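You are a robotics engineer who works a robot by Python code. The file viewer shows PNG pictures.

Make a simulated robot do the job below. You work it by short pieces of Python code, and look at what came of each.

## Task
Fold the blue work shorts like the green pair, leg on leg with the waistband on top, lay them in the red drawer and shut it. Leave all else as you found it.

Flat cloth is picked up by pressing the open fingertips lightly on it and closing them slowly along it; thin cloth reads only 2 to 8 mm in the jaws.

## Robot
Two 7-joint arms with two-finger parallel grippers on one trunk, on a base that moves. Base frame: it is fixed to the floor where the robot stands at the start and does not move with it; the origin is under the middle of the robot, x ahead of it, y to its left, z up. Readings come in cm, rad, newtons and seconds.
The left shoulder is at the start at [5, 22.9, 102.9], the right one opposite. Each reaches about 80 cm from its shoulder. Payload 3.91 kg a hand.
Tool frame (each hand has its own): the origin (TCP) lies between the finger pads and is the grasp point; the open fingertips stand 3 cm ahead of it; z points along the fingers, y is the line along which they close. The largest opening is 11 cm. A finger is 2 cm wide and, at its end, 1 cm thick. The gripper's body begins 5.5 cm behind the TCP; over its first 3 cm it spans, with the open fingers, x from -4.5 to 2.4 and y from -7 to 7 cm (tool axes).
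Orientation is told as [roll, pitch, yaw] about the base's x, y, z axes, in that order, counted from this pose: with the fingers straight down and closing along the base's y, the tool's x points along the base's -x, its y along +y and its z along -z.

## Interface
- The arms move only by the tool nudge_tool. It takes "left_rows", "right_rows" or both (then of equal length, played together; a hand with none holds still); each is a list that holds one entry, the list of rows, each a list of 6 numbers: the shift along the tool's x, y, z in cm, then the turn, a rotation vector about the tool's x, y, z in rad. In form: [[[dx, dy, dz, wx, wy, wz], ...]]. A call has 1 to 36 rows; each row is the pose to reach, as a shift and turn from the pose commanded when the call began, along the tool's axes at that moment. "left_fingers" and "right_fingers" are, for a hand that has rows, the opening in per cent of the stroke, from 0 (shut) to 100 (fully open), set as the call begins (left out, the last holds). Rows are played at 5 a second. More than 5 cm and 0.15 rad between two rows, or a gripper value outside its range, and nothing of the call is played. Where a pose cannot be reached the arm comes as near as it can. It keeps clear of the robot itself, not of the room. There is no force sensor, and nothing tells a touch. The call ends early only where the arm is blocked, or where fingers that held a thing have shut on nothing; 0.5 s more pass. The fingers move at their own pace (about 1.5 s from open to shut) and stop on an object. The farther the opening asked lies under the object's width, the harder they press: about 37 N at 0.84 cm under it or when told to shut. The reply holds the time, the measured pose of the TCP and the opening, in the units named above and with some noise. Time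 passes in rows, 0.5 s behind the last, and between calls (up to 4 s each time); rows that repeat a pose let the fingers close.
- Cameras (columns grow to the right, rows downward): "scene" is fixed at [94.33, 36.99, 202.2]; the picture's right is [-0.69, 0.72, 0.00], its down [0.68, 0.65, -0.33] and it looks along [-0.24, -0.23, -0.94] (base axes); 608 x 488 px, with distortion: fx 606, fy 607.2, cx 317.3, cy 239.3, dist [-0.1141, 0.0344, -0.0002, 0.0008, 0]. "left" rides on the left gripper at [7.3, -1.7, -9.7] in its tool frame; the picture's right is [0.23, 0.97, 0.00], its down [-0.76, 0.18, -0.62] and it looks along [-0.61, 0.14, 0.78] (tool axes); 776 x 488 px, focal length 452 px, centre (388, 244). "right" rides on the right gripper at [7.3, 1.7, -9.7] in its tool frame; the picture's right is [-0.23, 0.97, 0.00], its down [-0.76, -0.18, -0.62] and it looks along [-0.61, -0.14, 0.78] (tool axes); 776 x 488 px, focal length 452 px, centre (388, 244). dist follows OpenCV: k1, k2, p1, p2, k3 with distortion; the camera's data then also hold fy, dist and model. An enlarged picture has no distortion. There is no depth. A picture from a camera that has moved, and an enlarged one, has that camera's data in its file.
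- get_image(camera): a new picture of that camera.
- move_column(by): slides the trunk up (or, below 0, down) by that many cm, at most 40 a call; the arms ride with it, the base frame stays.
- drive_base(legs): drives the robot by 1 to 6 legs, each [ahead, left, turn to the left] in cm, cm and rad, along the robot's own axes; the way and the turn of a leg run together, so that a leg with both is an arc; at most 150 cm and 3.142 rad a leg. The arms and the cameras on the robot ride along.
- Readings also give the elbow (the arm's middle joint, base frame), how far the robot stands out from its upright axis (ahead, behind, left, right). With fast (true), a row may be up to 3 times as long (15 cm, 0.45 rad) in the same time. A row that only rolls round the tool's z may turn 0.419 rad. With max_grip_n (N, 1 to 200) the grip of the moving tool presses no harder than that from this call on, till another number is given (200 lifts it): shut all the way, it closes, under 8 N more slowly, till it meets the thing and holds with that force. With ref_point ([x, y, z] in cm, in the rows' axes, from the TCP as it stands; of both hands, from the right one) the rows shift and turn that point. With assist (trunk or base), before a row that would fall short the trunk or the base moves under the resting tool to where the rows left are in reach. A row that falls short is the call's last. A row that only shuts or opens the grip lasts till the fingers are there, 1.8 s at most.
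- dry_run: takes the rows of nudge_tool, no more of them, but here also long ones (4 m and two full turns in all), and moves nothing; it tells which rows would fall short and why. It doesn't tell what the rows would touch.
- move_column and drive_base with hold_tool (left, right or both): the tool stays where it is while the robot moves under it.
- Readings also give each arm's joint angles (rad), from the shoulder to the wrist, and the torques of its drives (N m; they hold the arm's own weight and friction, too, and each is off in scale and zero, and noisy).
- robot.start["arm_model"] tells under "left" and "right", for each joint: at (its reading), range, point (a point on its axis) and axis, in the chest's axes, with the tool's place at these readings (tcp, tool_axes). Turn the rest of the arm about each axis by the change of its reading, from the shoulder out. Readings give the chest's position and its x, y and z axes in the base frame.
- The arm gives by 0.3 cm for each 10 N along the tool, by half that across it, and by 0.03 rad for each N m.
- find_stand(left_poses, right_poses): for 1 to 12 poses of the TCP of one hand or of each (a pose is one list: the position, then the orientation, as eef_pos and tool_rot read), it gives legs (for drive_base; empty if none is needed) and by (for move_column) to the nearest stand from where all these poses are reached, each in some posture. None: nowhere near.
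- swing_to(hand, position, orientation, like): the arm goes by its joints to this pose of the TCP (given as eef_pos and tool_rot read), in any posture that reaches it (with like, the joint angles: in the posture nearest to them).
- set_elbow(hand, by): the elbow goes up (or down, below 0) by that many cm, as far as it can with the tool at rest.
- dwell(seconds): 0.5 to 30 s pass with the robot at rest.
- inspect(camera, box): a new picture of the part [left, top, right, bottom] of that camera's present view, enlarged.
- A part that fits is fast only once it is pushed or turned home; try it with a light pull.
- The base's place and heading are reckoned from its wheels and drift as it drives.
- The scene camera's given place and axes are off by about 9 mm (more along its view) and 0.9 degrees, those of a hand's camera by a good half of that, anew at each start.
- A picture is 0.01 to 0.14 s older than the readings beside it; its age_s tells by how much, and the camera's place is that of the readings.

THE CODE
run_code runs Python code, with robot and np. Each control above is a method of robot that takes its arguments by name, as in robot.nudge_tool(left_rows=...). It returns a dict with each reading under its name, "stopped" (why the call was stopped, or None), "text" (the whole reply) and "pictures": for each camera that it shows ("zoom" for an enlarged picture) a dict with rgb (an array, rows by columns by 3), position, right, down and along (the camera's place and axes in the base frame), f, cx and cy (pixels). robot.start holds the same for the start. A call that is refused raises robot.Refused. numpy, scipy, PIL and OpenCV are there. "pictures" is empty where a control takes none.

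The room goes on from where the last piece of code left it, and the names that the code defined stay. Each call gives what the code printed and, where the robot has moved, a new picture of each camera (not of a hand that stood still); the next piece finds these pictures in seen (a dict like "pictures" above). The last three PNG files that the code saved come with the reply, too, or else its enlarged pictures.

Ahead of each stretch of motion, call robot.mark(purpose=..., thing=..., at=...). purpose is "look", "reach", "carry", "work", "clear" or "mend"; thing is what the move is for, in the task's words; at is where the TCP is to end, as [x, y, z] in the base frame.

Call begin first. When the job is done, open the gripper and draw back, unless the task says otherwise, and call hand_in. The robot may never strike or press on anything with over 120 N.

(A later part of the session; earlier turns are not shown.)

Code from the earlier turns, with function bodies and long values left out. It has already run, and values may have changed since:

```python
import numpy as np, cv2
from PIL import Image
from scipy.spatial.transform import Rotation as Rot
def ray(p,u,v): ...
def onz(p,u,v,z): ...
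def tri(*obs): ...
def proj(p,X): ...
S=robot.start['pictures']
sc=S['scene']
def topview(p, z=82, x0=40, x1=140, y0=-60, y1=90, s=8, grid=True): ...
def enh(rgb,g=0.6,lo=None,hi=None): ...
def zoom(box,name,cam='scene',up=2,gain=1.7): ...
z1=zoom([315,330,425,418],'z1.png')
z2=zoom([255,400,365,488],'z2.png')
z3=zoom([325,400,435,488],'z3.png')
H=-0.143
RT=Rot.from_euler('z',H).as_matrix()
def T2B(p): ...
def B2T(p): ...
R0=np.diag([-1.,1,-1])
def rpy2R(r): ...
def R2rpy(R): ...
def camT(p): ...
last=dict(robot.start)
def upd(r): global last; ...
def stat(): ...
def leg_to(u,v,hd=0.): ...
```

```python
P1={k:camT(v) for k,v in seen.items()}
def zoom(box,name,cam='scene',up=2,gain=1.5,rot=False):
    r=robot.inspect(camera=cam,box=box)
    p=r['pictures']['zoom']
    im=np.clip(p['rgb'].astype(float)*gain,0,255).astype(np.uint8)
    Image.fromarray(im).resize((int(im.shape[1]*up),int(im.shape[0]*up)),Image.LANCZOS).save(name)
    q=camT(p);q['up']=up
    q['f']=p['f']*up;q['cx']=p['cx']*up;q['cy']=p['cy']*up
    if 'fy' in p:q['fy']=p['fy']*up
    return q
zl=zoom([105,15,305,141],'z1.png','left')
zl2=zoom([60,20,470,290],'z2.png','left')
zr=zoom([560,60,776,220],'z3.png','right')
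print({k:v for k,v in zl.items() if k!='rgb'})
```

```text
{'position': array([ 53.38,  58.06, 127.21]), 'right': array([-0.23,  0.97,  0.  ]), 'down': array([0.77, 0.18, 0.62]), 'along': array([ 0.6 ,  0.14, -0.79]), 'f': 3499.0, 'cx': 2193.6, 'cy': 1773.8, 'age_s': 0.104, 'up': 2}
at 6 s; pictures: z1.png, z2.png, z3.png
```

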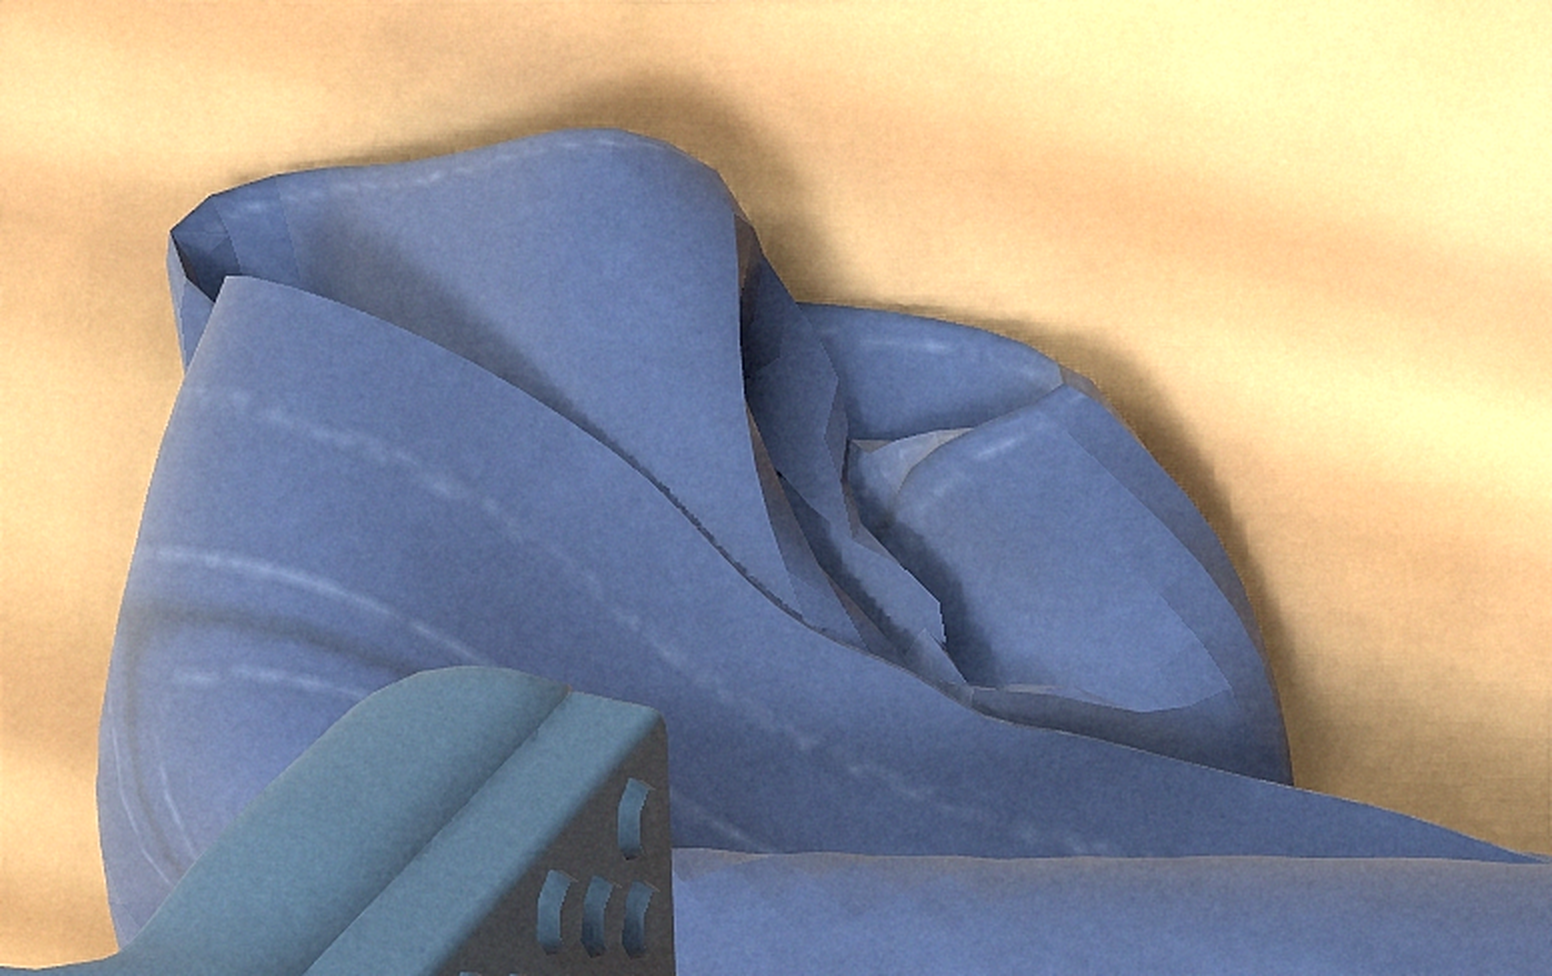

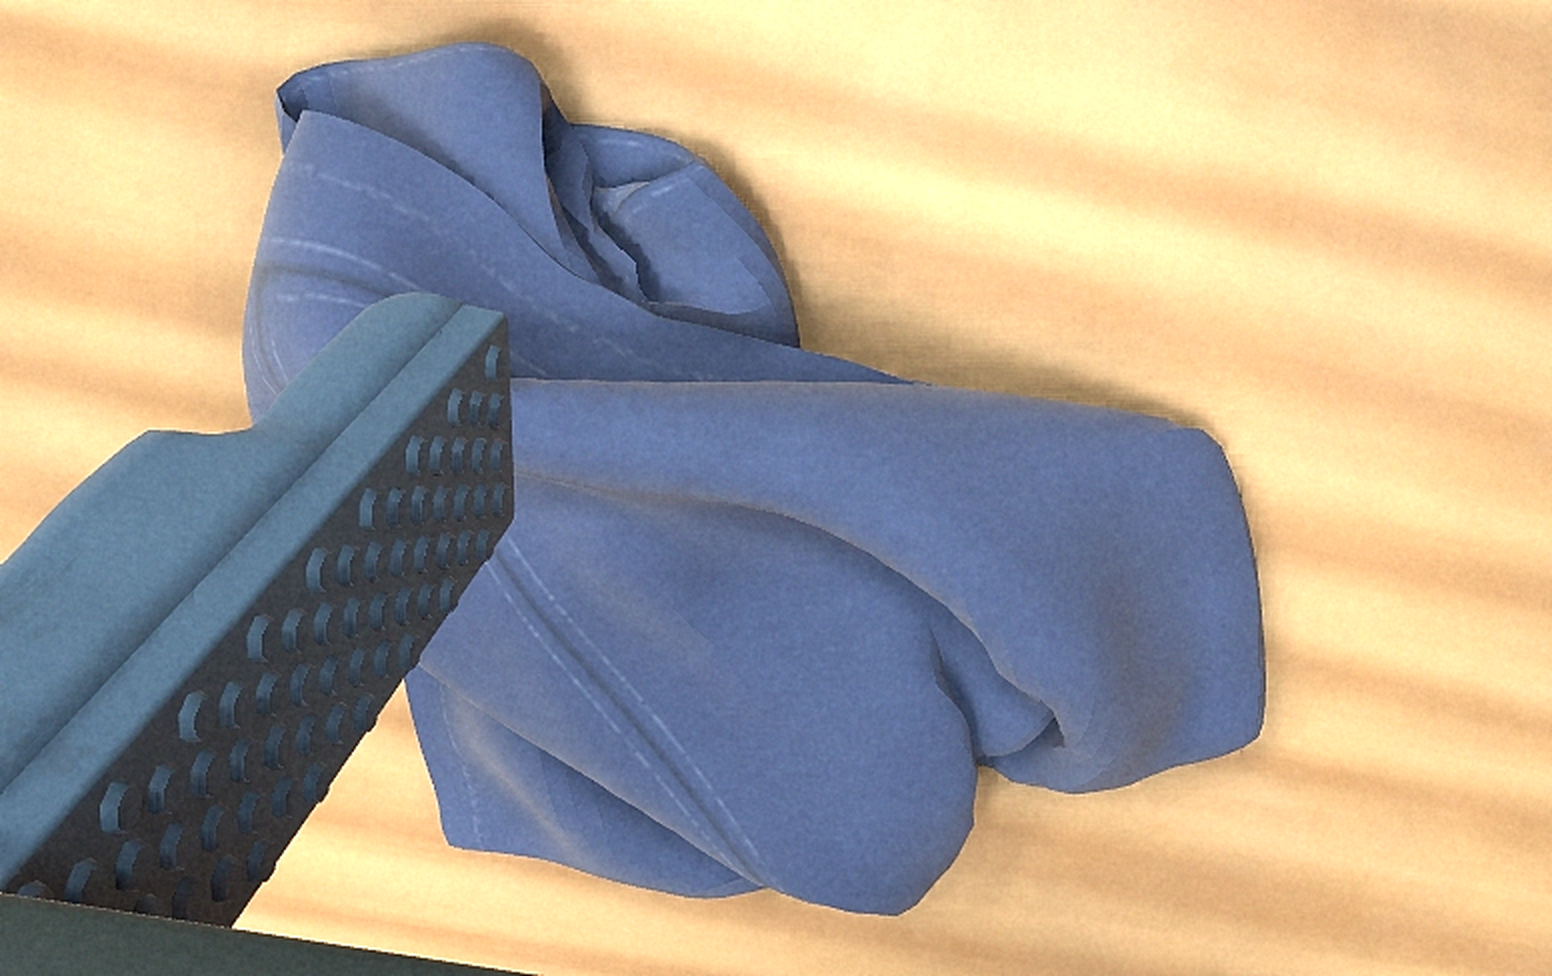

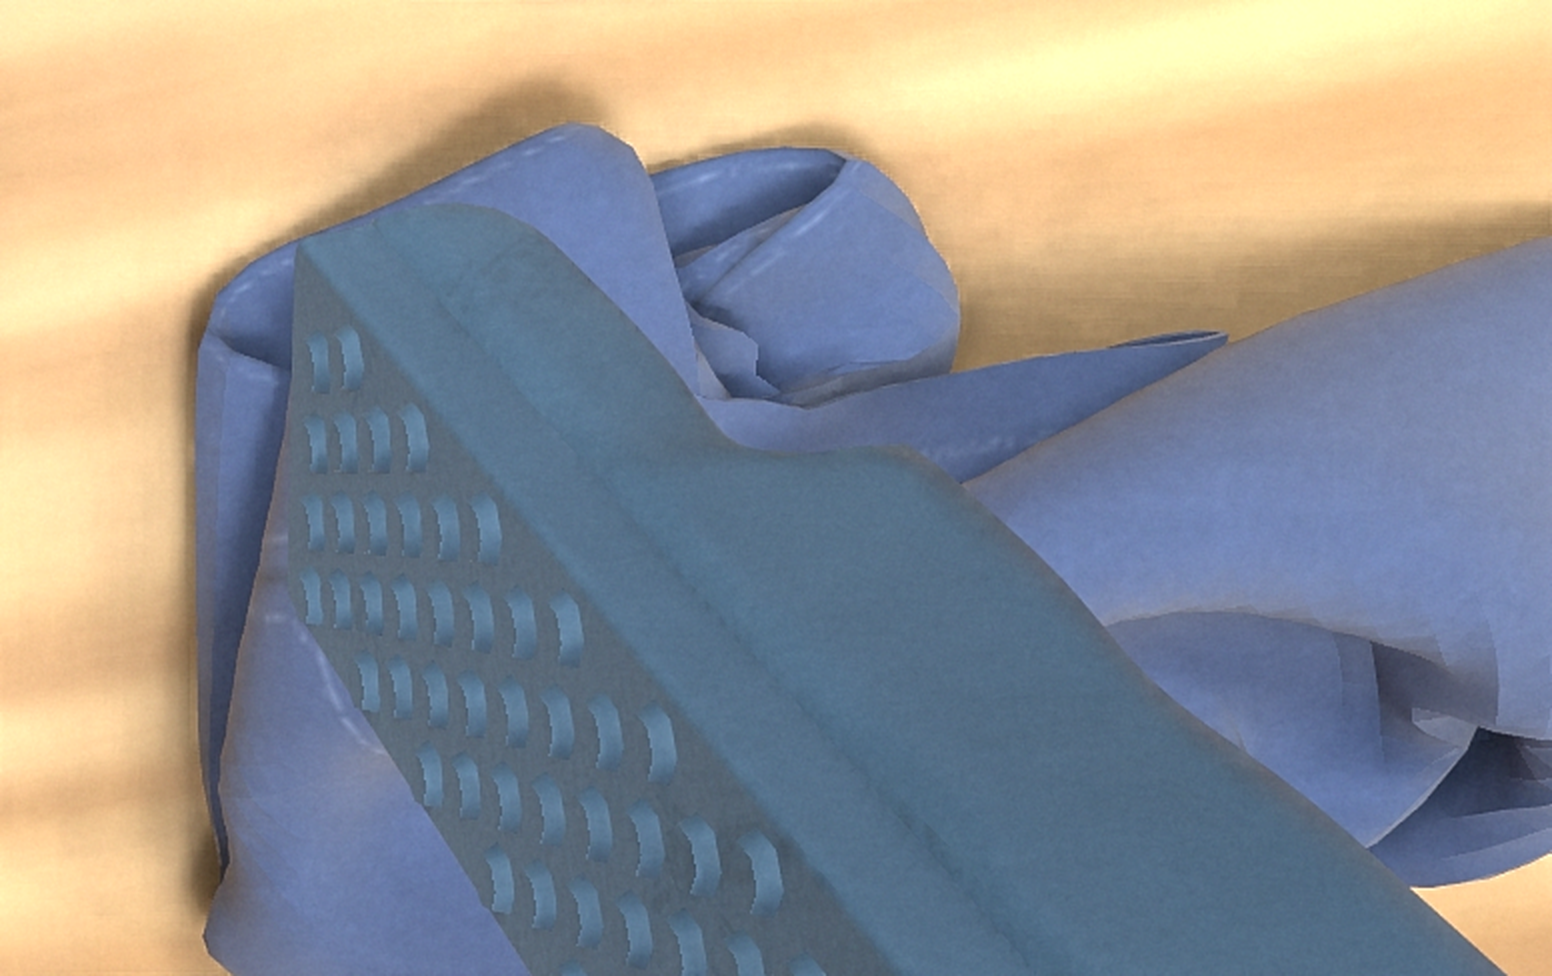

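```python
zg=zoom([0,235,100,345],'z1.png',gain=2.2)
zg2=zoom([10,160,120,250],'z2.png',gain=2.2)
zs=zoom([285,330,395,440],'z3.png',gain=1.9)
```

```text
at 6 s; pictures: z1.png, z2.png, z3.png
```

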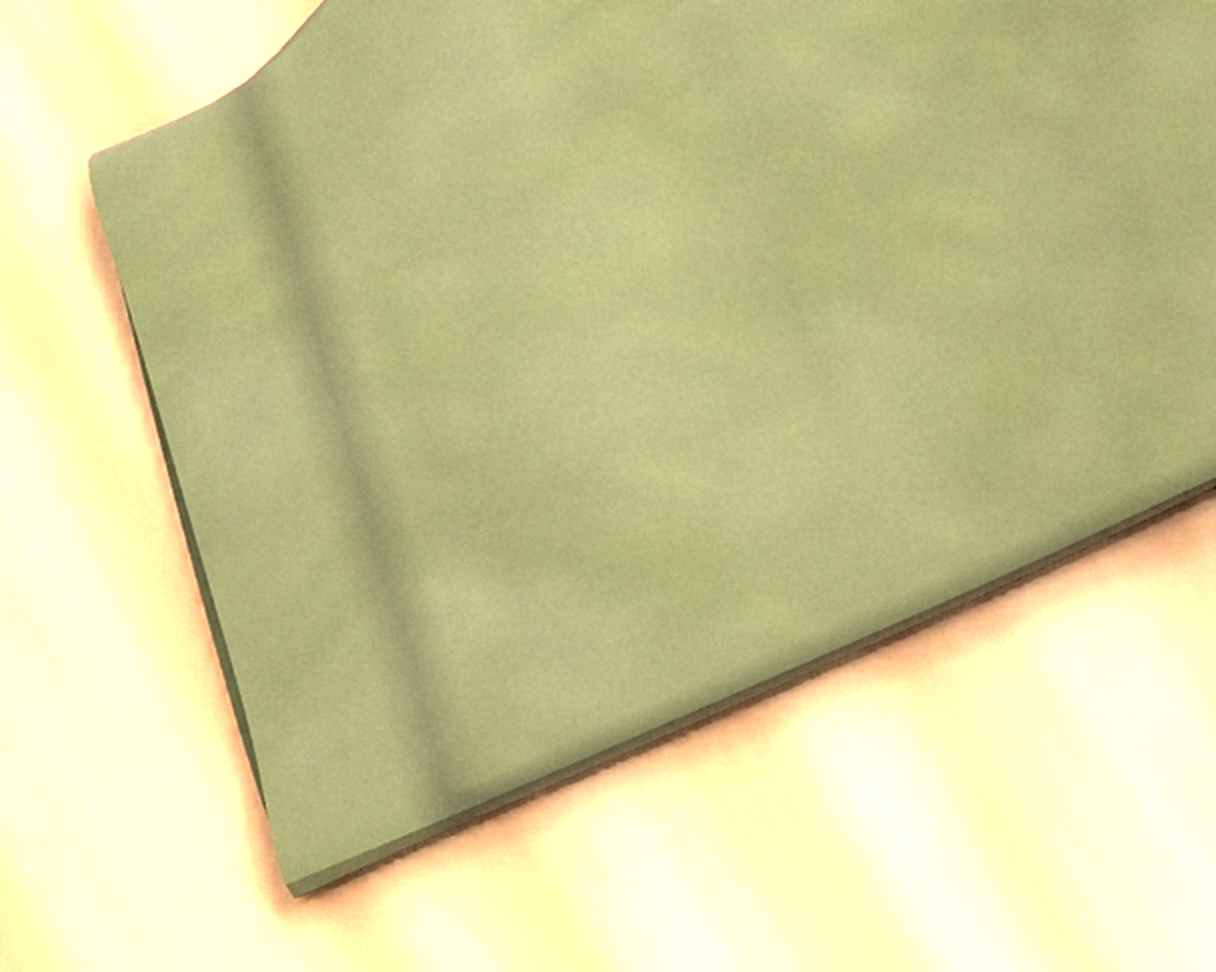

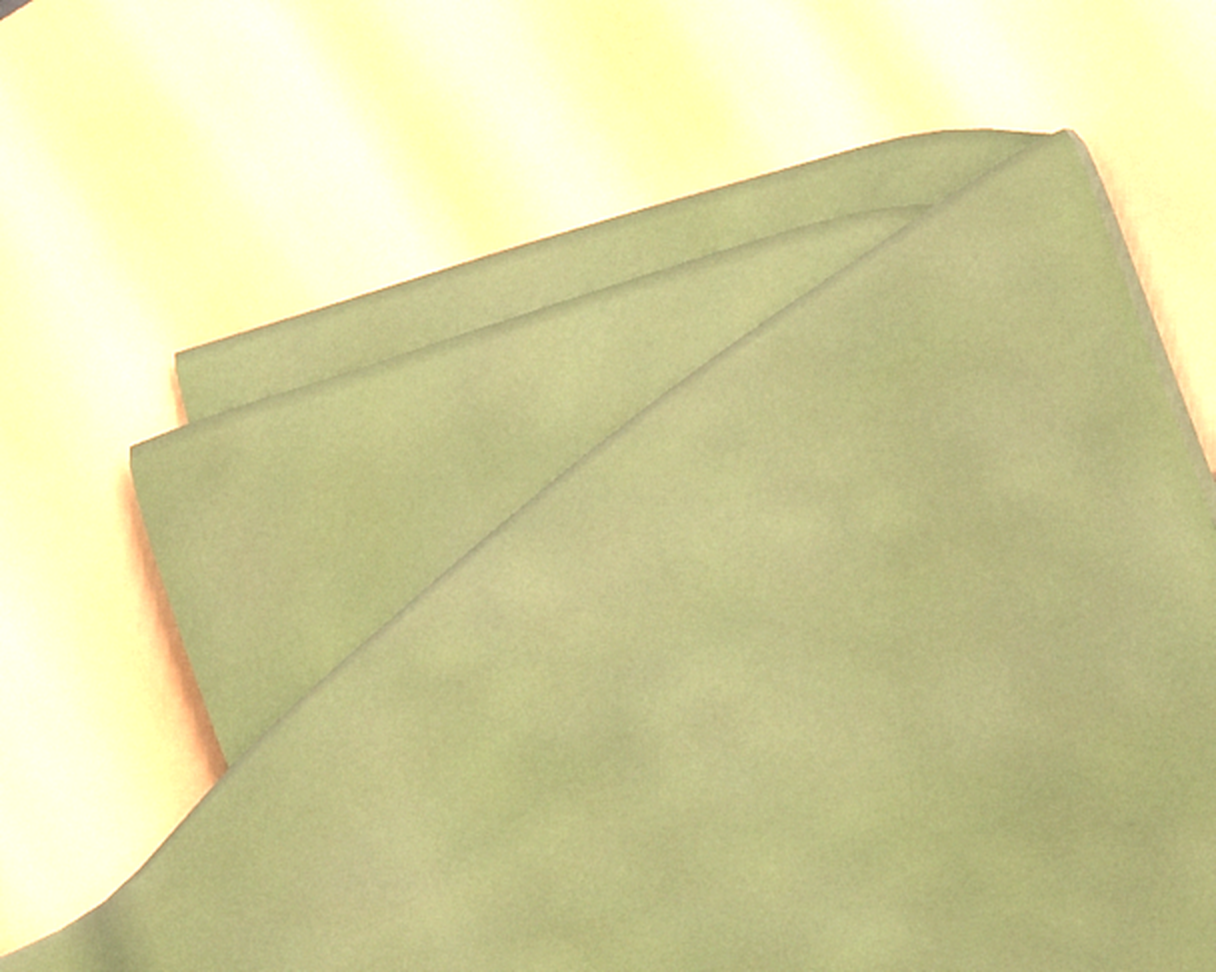

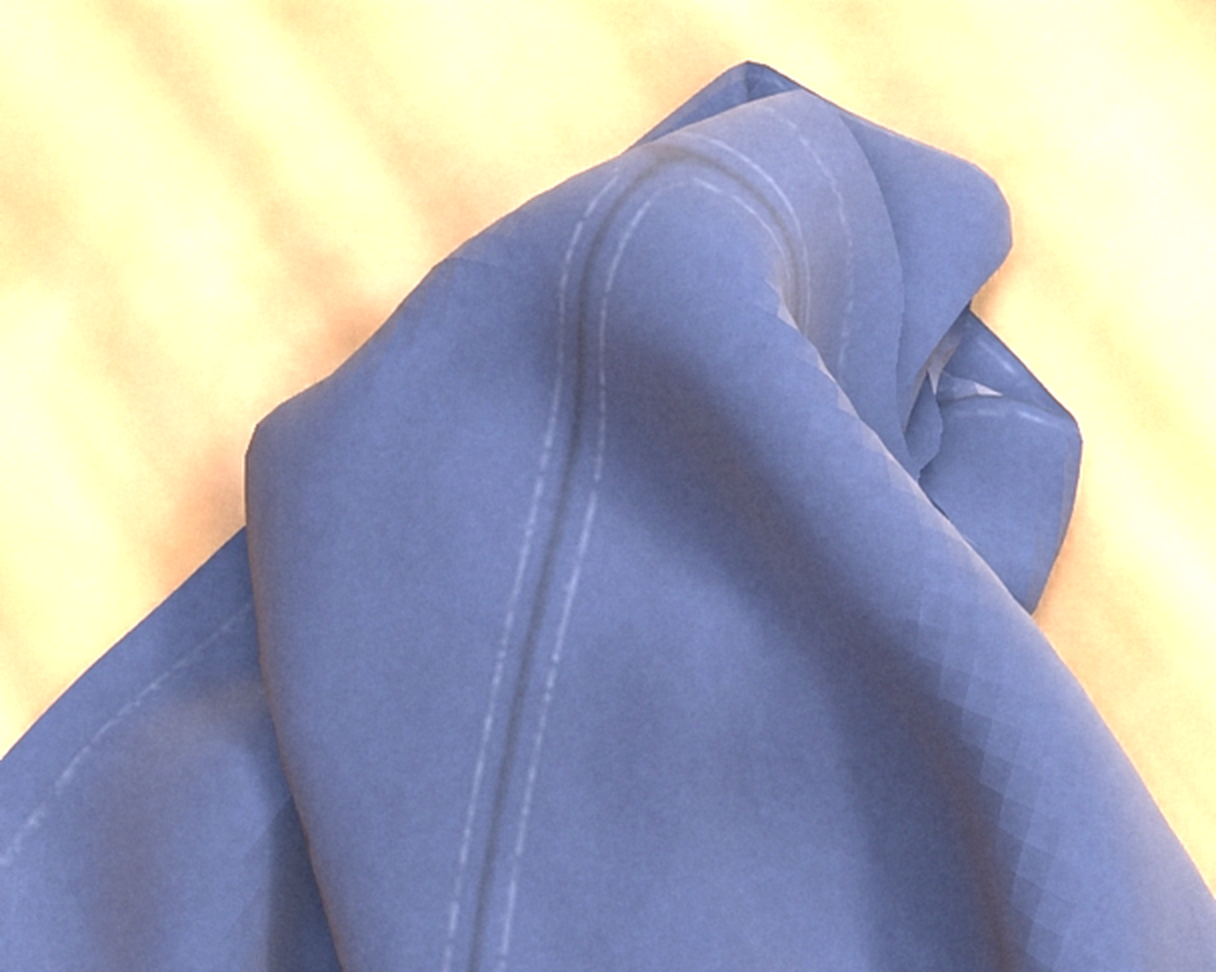

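```python
def up_(p,up=2):
    q=camT(p);q['f']=p['f']*up;q['cx']=p['cx']*up;q['cy']=p['cy']*up
    if 'fy' in p:q['fy']=p['fy']*up
    return q
Z1=up_(z1);Z2=up_(z2);Z3=up_(z3)
print('A1',tri((zl,172,232),(zr,205,335)),tri((zl,172,232),(Z1,455,78)))
print('A2',tri((zl,1070,380),(zr,850,160)),tri((zl,1070,380),(Z1,865,525)))
print('bfold',tri((zl,228,277),(Z1,520,112)))
print('bcorner',tri((zl2,925,384),(zr,1227,335)))
print('farcorner',tri((zl2,450,846),(P1['right'],576,272)),tri((zl2,450,846),(Z2,75,350)))
print('crotch?',tri((zl2,755,875),(Z2,730,745)))
print('left corner',tri((zl2,1205,430),(Z3,1072,620)))
print('apex',tri((zr,205,935),(zs,250,435)))
print('table corner',onz(P1['left'],773,85,82))
for u,v in [(330,67),(560,9),(100,129)]:print(onz(P1['right'],u,v,82))
za=zoom([535,80,665,200],'z1.png','right',gain=1.7)
zb=zoom([535,170,665,290],'z2.png','right',gain=1.7)
zc=zoom([150,150,340,280],'z3.png','left',gain=1.7)
```

```text
A1 (array([69.02, 37.76, 83.86]), [0.495516977715867, 0.4955169777158676]) (array([69.19, 38.22, 84.96]), [0.11572668916785689, 0.11572668916787296])
A2 (array([68.15, 48.11, 84.37]), [0.5030769136982706, 0.5030769136982673]) (array([68.48, 48.53, 85.28]), [0.3399701086881928, 0.3399701086881959])
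bfold (array([68.93, 39.55, 86.61]), [0.12245522000490495, 0.12245522000488361])
bcorner (array([72.53, 54.51, 84.99]), [0.5107867082581545, 0.5107867082581622])
farcorner (array([93.3 , 40.58, 83.61]), [0.7130807765331153, 0.713080776533112]) (array([94.59, 40.65, 83.4 ]), [0.4133994455925604, 0.4133994455925487])
crotch? (array([89.42, 52.27, 88.  ]), [0.8783258233171447, 0.8783258233171334])
left corner (array([73.35, 62.9 , 83.59]), [0.5940405806069524, 0.5940405806069516])
apex (array([82.81, 37.9 , 82.22]), [0.25123896671244456, 0.25123896671242707])
table corner [59.57 99.01 82.  ]
[58.68 15.57 82.  ]
[58.6  38.84 82.  ]
[ 59.2  -11.84  82.  ]
at 6 s; pictures: z1.png, z2.png, z3.png
```

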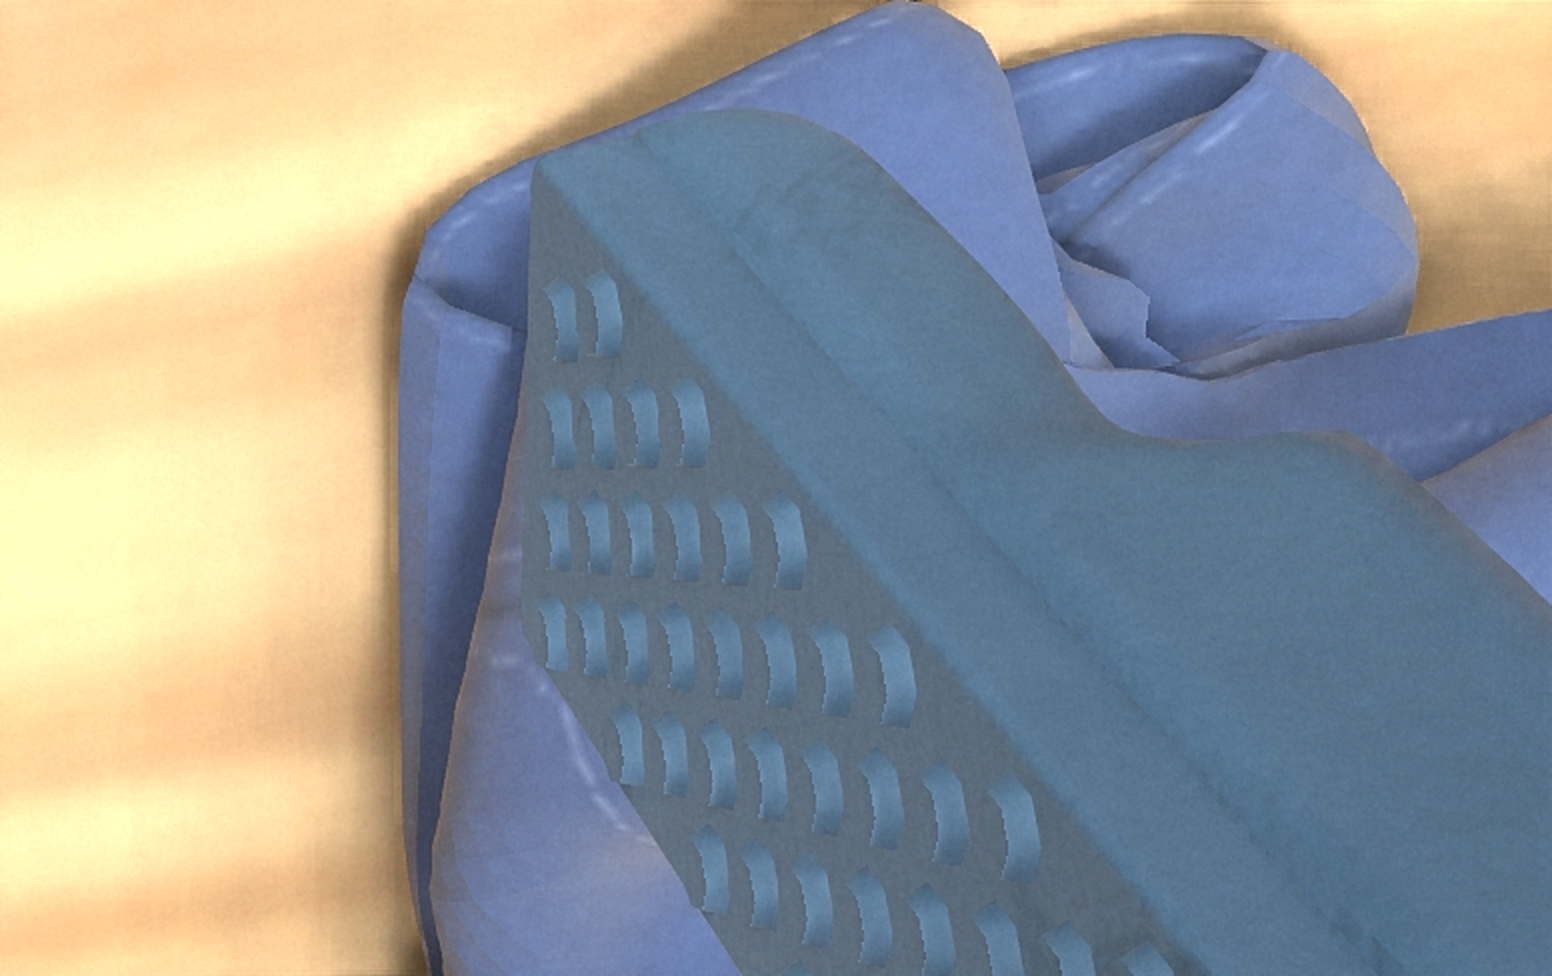

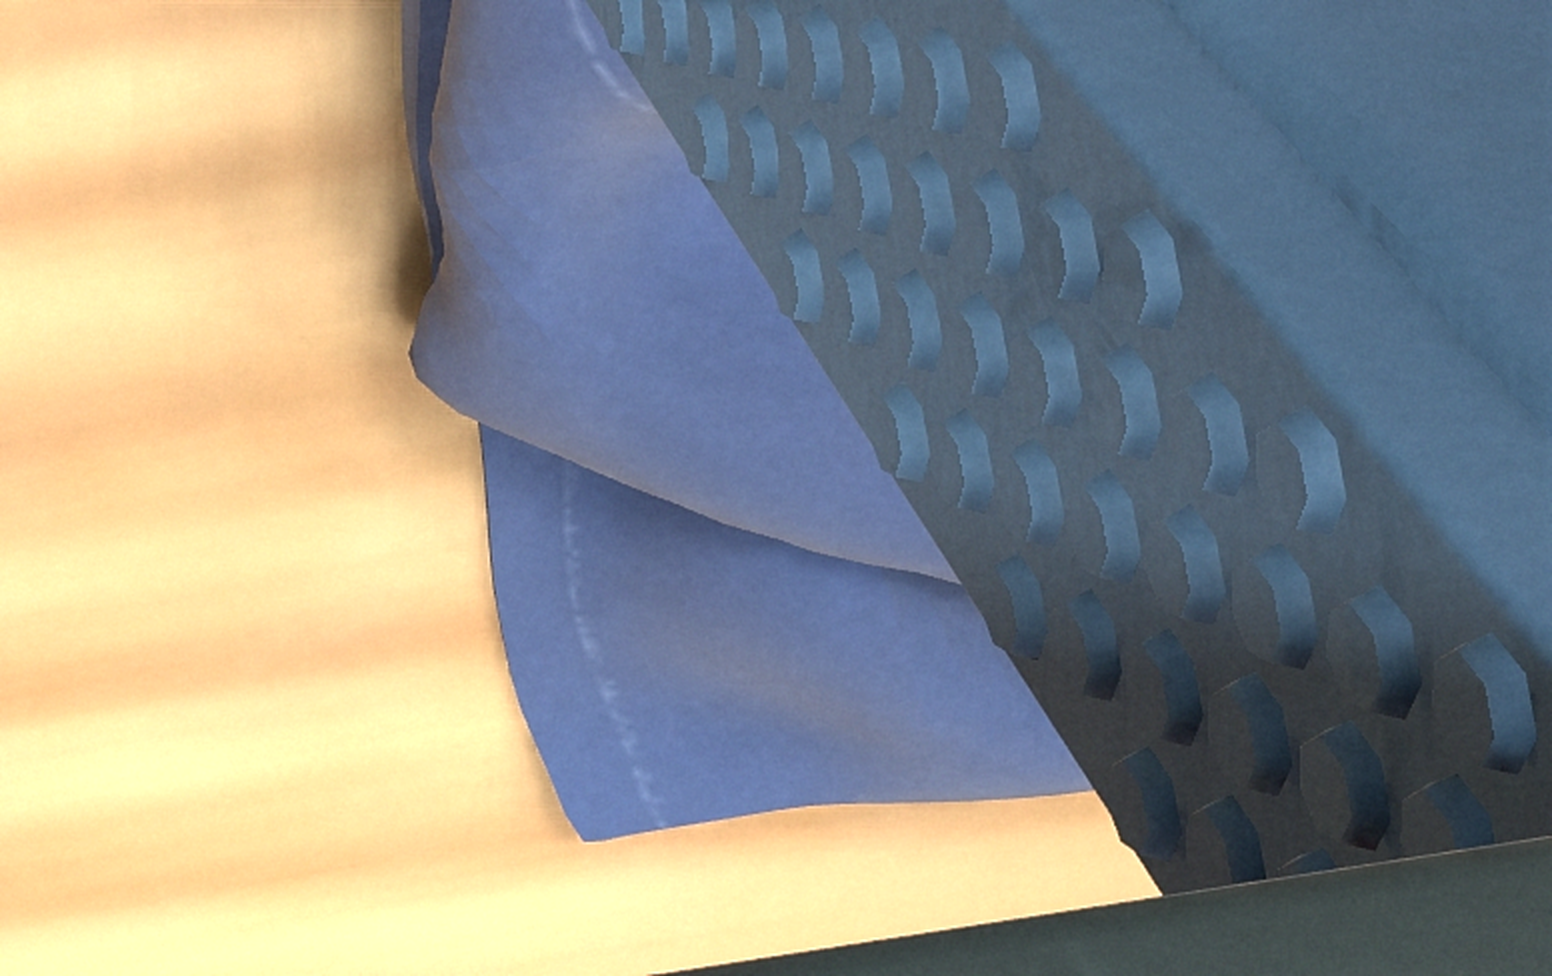

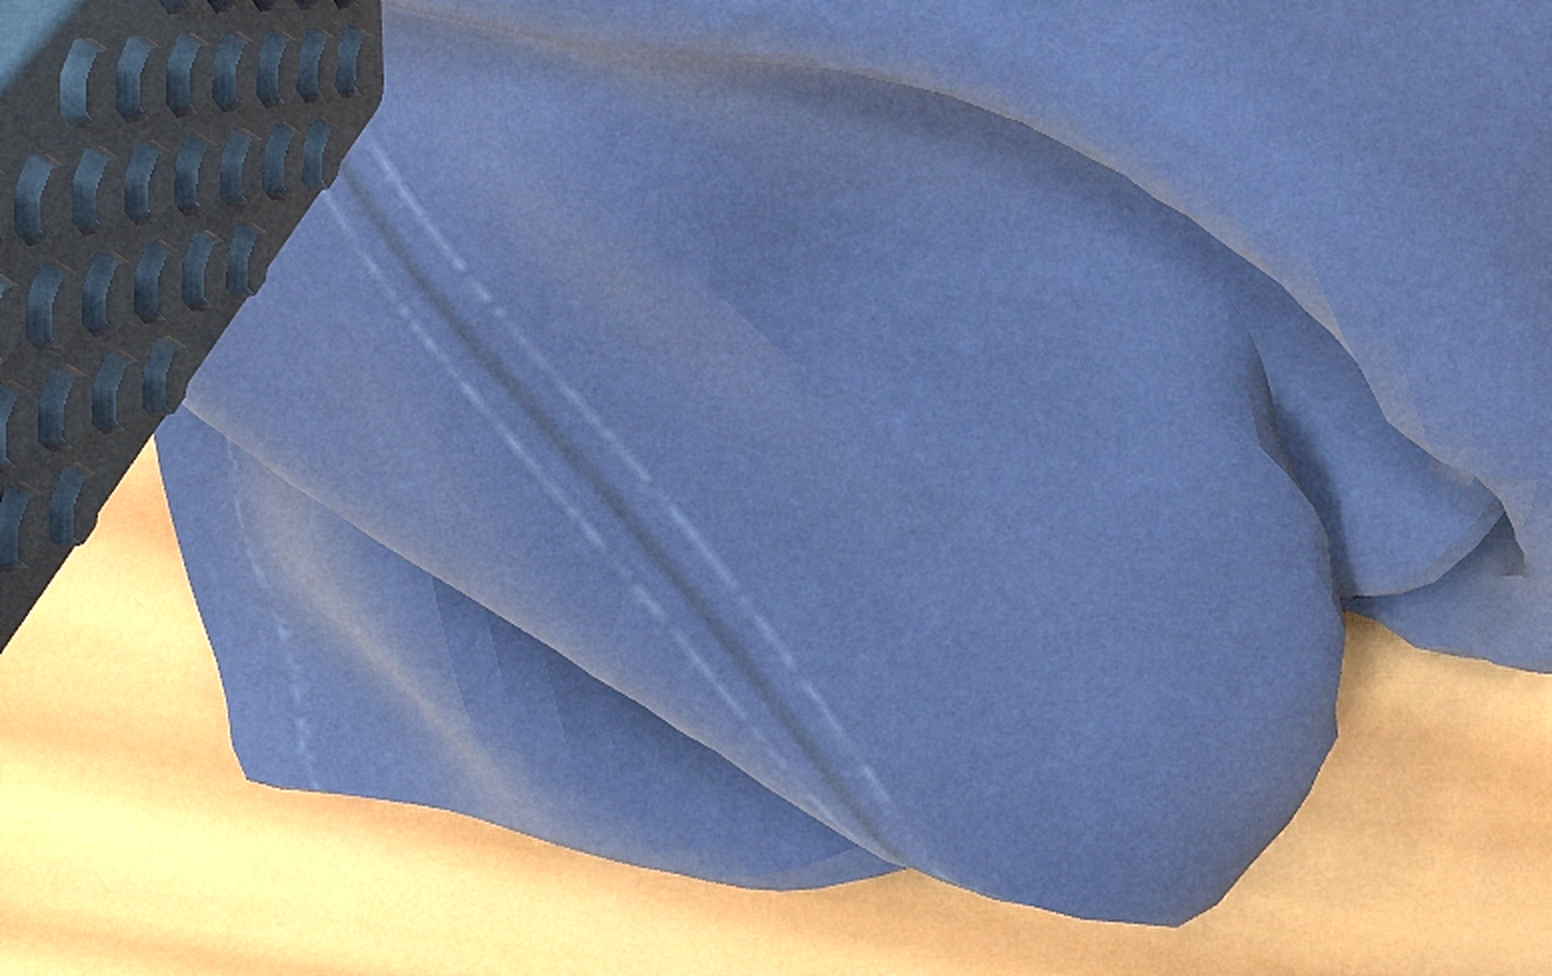

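```python
sT=P1['scene']
for n,(u,v,z) in dict(kneeR=(416,200,48),thighR=(465,135,75),hipR=(490,100,88),belly=(525,130,98),chest=(530,60,120)).items(): print(n,onz(sT,u,v,z))
# arm FK model
AM=robot.start['arm_model']
def fk(h,q):
    m=AM[h];R=np.eye(3);t=np.zeros(3);pts=[]
    for i in range(7):
        p=R@np.array(m['point'][i])+t;a=R@np.array(m['axis'][i]);pts.append(p)
        Ri=Rot.from_rotvec(a/np.linalg.norm(a)*(q[i]-m['at'][i])).as_matrix()
        R=Ri@R;t=Ri@(t-p)+p
    return R@np.array(m['tcp'])+t,R@np.array(m['tool_axes']).T,pts
print(fk('right',last['right_joint angles'])[0])
zq=zoom([400,30,608,330],'z1.png',gain=1.5)
```

```text
kneeR [26.3  15.36 48.  ]
thighR [16.68 16.   75.  ]
hipR [13.52 16.47 88.  ]
belly [19.23 28.65 98.  ]
chest [ 23.67  24.4  120.  ]
[ 40.14 -10.89  -1.38]
at 6 s; pictures: z1.png
```

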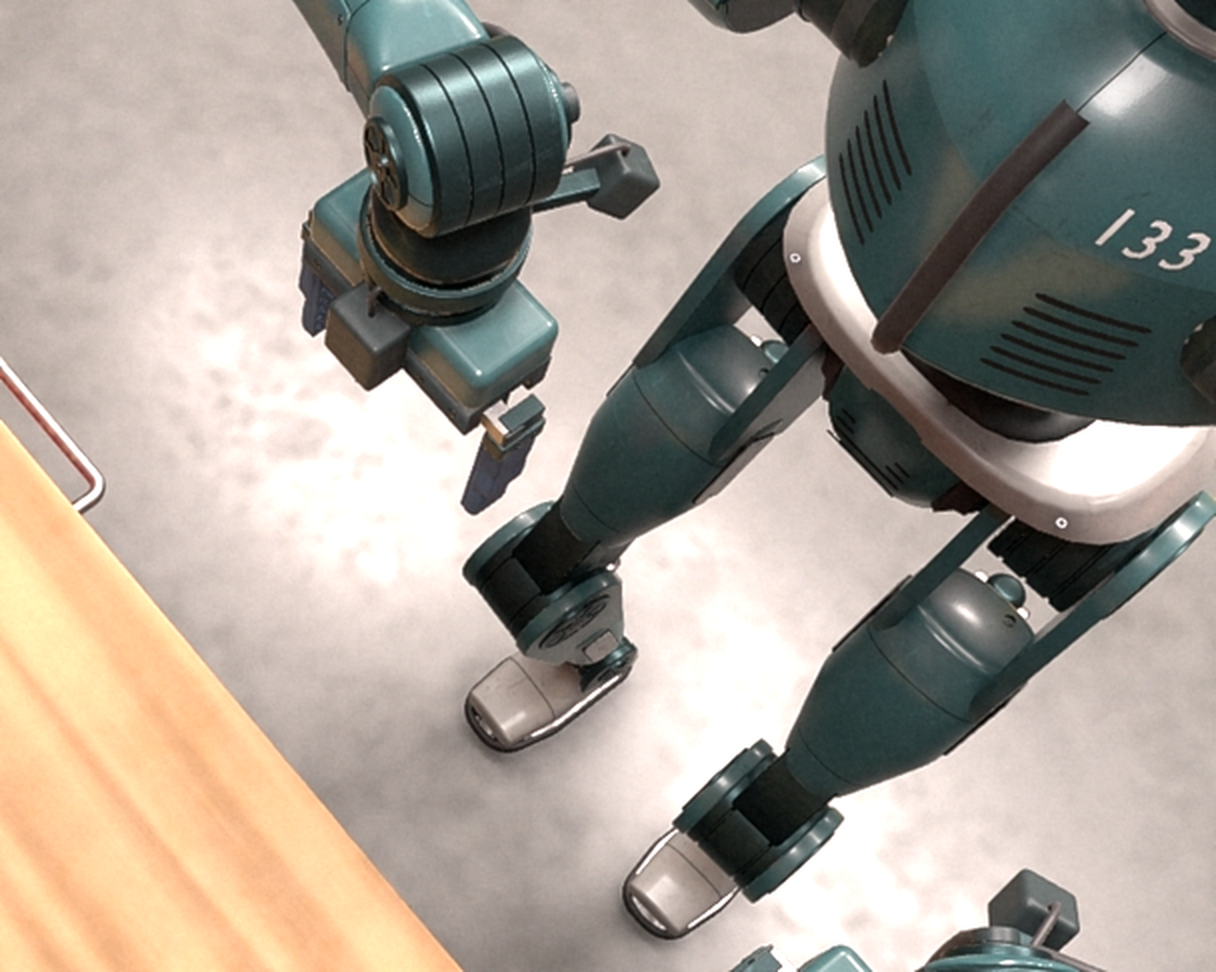

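```python
from scipy.interpolate import PchipInterpolator
from scipy.spatial.transform import Slerp
cmd={}
def meas(h): return B2T(last[h+'_eef_pos']),RT.T@rpy2R(last[h+'_tool_rot'])
def sync(hs=('left','right')):
    for h in hs: cmd[h]=meas(h)
sync()
def O(yaw=0,tilt=0,roll=0):
    # degrees; tilt>0: fingers point ahead (of the yawed hand); roll>0: fingers point to its left
    return Rot.from_euler('xyz',[roll,-tilt,yaw],degrees=True).as_matrix()@R0
def plan(paths,speed=18,w=0.6,ramp=0.5):
    hs=list(paths);n=len(paths[hs[0]])
    P={h:np.array([cmd[h][0]]+[np.array(p,float) for p,R in paths[h]]) for h in hs}
    Rs={}
    for h in hs:
        L=[cmd[h][1]]
        for p,R in paths[h]: L.append(L[-1] if R is None else R)
        Rs[h]=Rot.from_matrix(np.array(L))
    sp=np.broadcast_to(np.array(speed,float),(n,))
    dt=np.zeros(n)
    for h in hs:
        d=np.linalg.norm(np.diff(P[h],axis=0),axis=1);a=(Rs[h][1:]*Rs[h][:-1].inv()).magnitude()
        dt=np.maximum(dt,np.maximum(d/sp,a/w))
    dt=np.maximum(dt,.05);tk=np.r_[0,np.cumsum(dt)];Tt=tk[-1]
    for stretch in np.arange(1,3,.04):
        rp=min(ramp,Tt*stretch);Tot=Tt*stretch+rp;N=max(2,int(np.ceil(Tot*5)))
        tt=np.linspace(0,Tot,2001);vel=np.clip(np.minimum(tt,Tot-tt)/rp,0,1);s=np.cumsum(vel);s=s/s[-1]*Tt
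        ss=np.clip(np.interp(np.arange(1,N+1)/N*Tot,tt,s),0,Tt);ss[-1]=Tt
        out={};ok=True
        for h in hs:
            pp=PchipInterpolator(tk,P[h])(ss) if n>1 else P[h][0]+np.outer(ss/Tt,P[h][1]-P[h][0])
            rr=Slerp(tk,Rs[h])(ss);out[h]=(pp,rr.as_matrix())
            d=np.linalg.norm(np.diff(np.vstack([P[h][:1],pp]),axis=0),axis=1)
            ra=Rot.concatenate([Rs[h][:1],rr]);a=(ra[1:]*ra[:-1].inv()).magnitude()
            if d.max()>4.85 or a.max()>.143: ok=False
        if ok: break
    return out
def rows_of(h,pp,RR,start=None):
    p0,Rc=start or cmd[h]
    return [[float(x) for x in np.r_[Rc.T@(p-p0),Rot.from_matrix(Rc.T@R).as_rotvec()]] for p,R in zip(pp,RR)]
def play(out,fingers={},**kw):
    N=len(next(iter(out.values()))[0]);nc=int(np.ceil(N/36));r=None
    for c,idx in enumerate(np.array_split(np.arange(N),nc)):
        a=dict(kw)
        for h,(pp,RR) in out.items():
            a[h+'_rows']=[rows_of(h,pp[idx],RR[idx])]
            if h in fingers and c==0: a[h+'_fingers']=fingers[h]
        r=upd(robot.nudge_tool(**a))
        for h,(pp,RR) in out.items():
            cmd[h]=(pp[idx[-1]],RR[idx[-1]])
        if r['stopped'] or 'short' in r['text']:
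            print('!!',r['stopped'],r['text'][:700]);sync(out.keys());return False
    for h in out:
        e=meas(h)[0]-cmd[h][0];ea=Rot.from_matrix(meas(h)[1]@cmd[h][1].T).as_rotvec()
        print(h,'at',meas(h)[0],'err',e,'aerr %.3f'%np.linalg.norm(ea),'w',last[h+'_gripper_width'])
    return True
def go(left=None,right=None,lf=None,rf=None,speed=18,w=.6,ramp=.5,hold=0,dry=False,**kw):
    paths={h:p for h,p in (('left',left),('right',right)) if p is not None}
    out=plan(paths,speed,w,ramp)
    if hold: out={h:(np.vstack([pp]+[pp[-1:]]*hold),np.vstack([RR]+[RR[-1:]]*hold)) for h,(pp,RR) in out.items()}
    if dry:
        N=len(next(iter(out.values()))[0]);idx=np.unique(np.linspace(0,N-1,min(N,36)).round().astype(int))
        r=robot.dry_run(**{h+'_rows':[rows_of(h,pp[idx],RR[idx])] for h,(pp,RR) in out.items()})
        print('dry',N,r['text'][:900]);return r
    f={h:v for h,v in (('left',lf),('right',rf)) if v is not None}
    return play(out,f,**kw)
def mark(purpose,thing,at): robot.mark(purpose=purpose,thing=thing,at=[float(x) for x in T2B(at)])
def pose(p,R): return [float(x) for x in np.r_[T2B(p),R2rpy(RT@R)]]
print(O(0,30)[:,2],O(0,0,30)[:,2])
r=go(left=[((62,52,100),O(0,10))],dry=True)
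print(robot.find_stand(left_poses=[pose((110,45,85),O(0,45)),pose((66,45,85),O(0,0))],right_poses=[pose((110,8,85),O(0,45)),pose((66,8,85),O(0,0))])['text'])
```

```text
[ 0.5   0.   -0.87] [ 0.    0.5  -0.87]
dry 8 every row is in reach
legs: [[30.0, -7.5, 0.0]]
by: -40.0
at 6 s; pictures: scene
```

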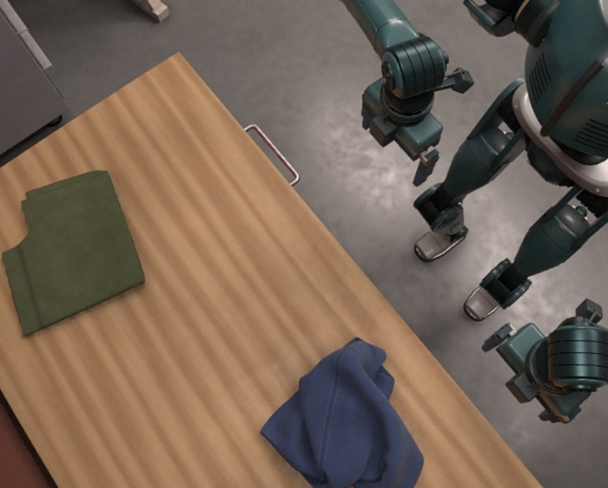

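```python
mark('reach','blue work shorts',(62,49,100))
go(left=[((62,49,100),O(0,10))])
```

```text
left at [62.05 49.06 99.87] err [ 0.05  0.06 -0.13] aerr 0.002 w 10.99
at 9 s; pictures: scene, left
```

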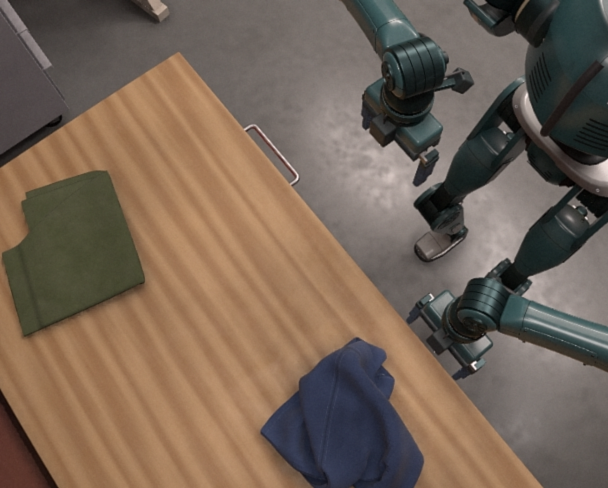

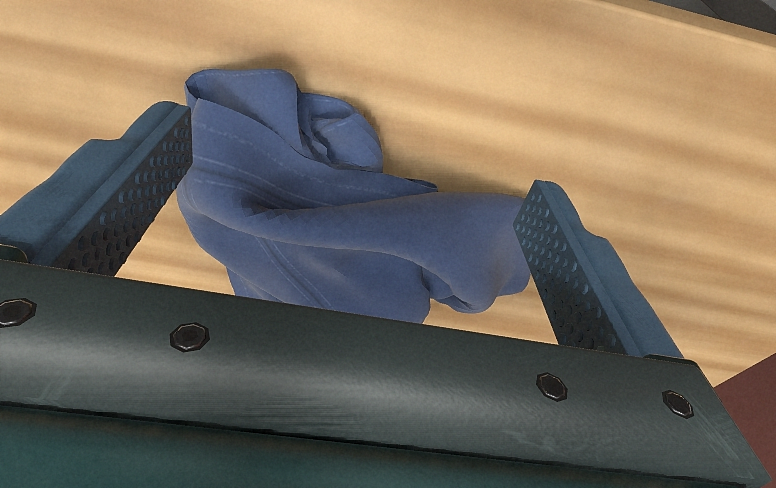

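```python
P2={k:camT(v) for k,v in seen.items()}
def zoomr(box,name,cam='left',gain=1.7,g=1.0):
    q=zoom(box,name,cam,gain=gain);return q
za=zoom([165,55,465,265],'z1.png','left',gain=1.8)
zb=zoom([320,130,470,230],'z2.png','left',gain=2.2)
zc=zoom([165,130,345,300],'z3.png','left',gain=2.0)
```

```text
at 9 s; pictures: z1.png, z2.png, z3.png
```

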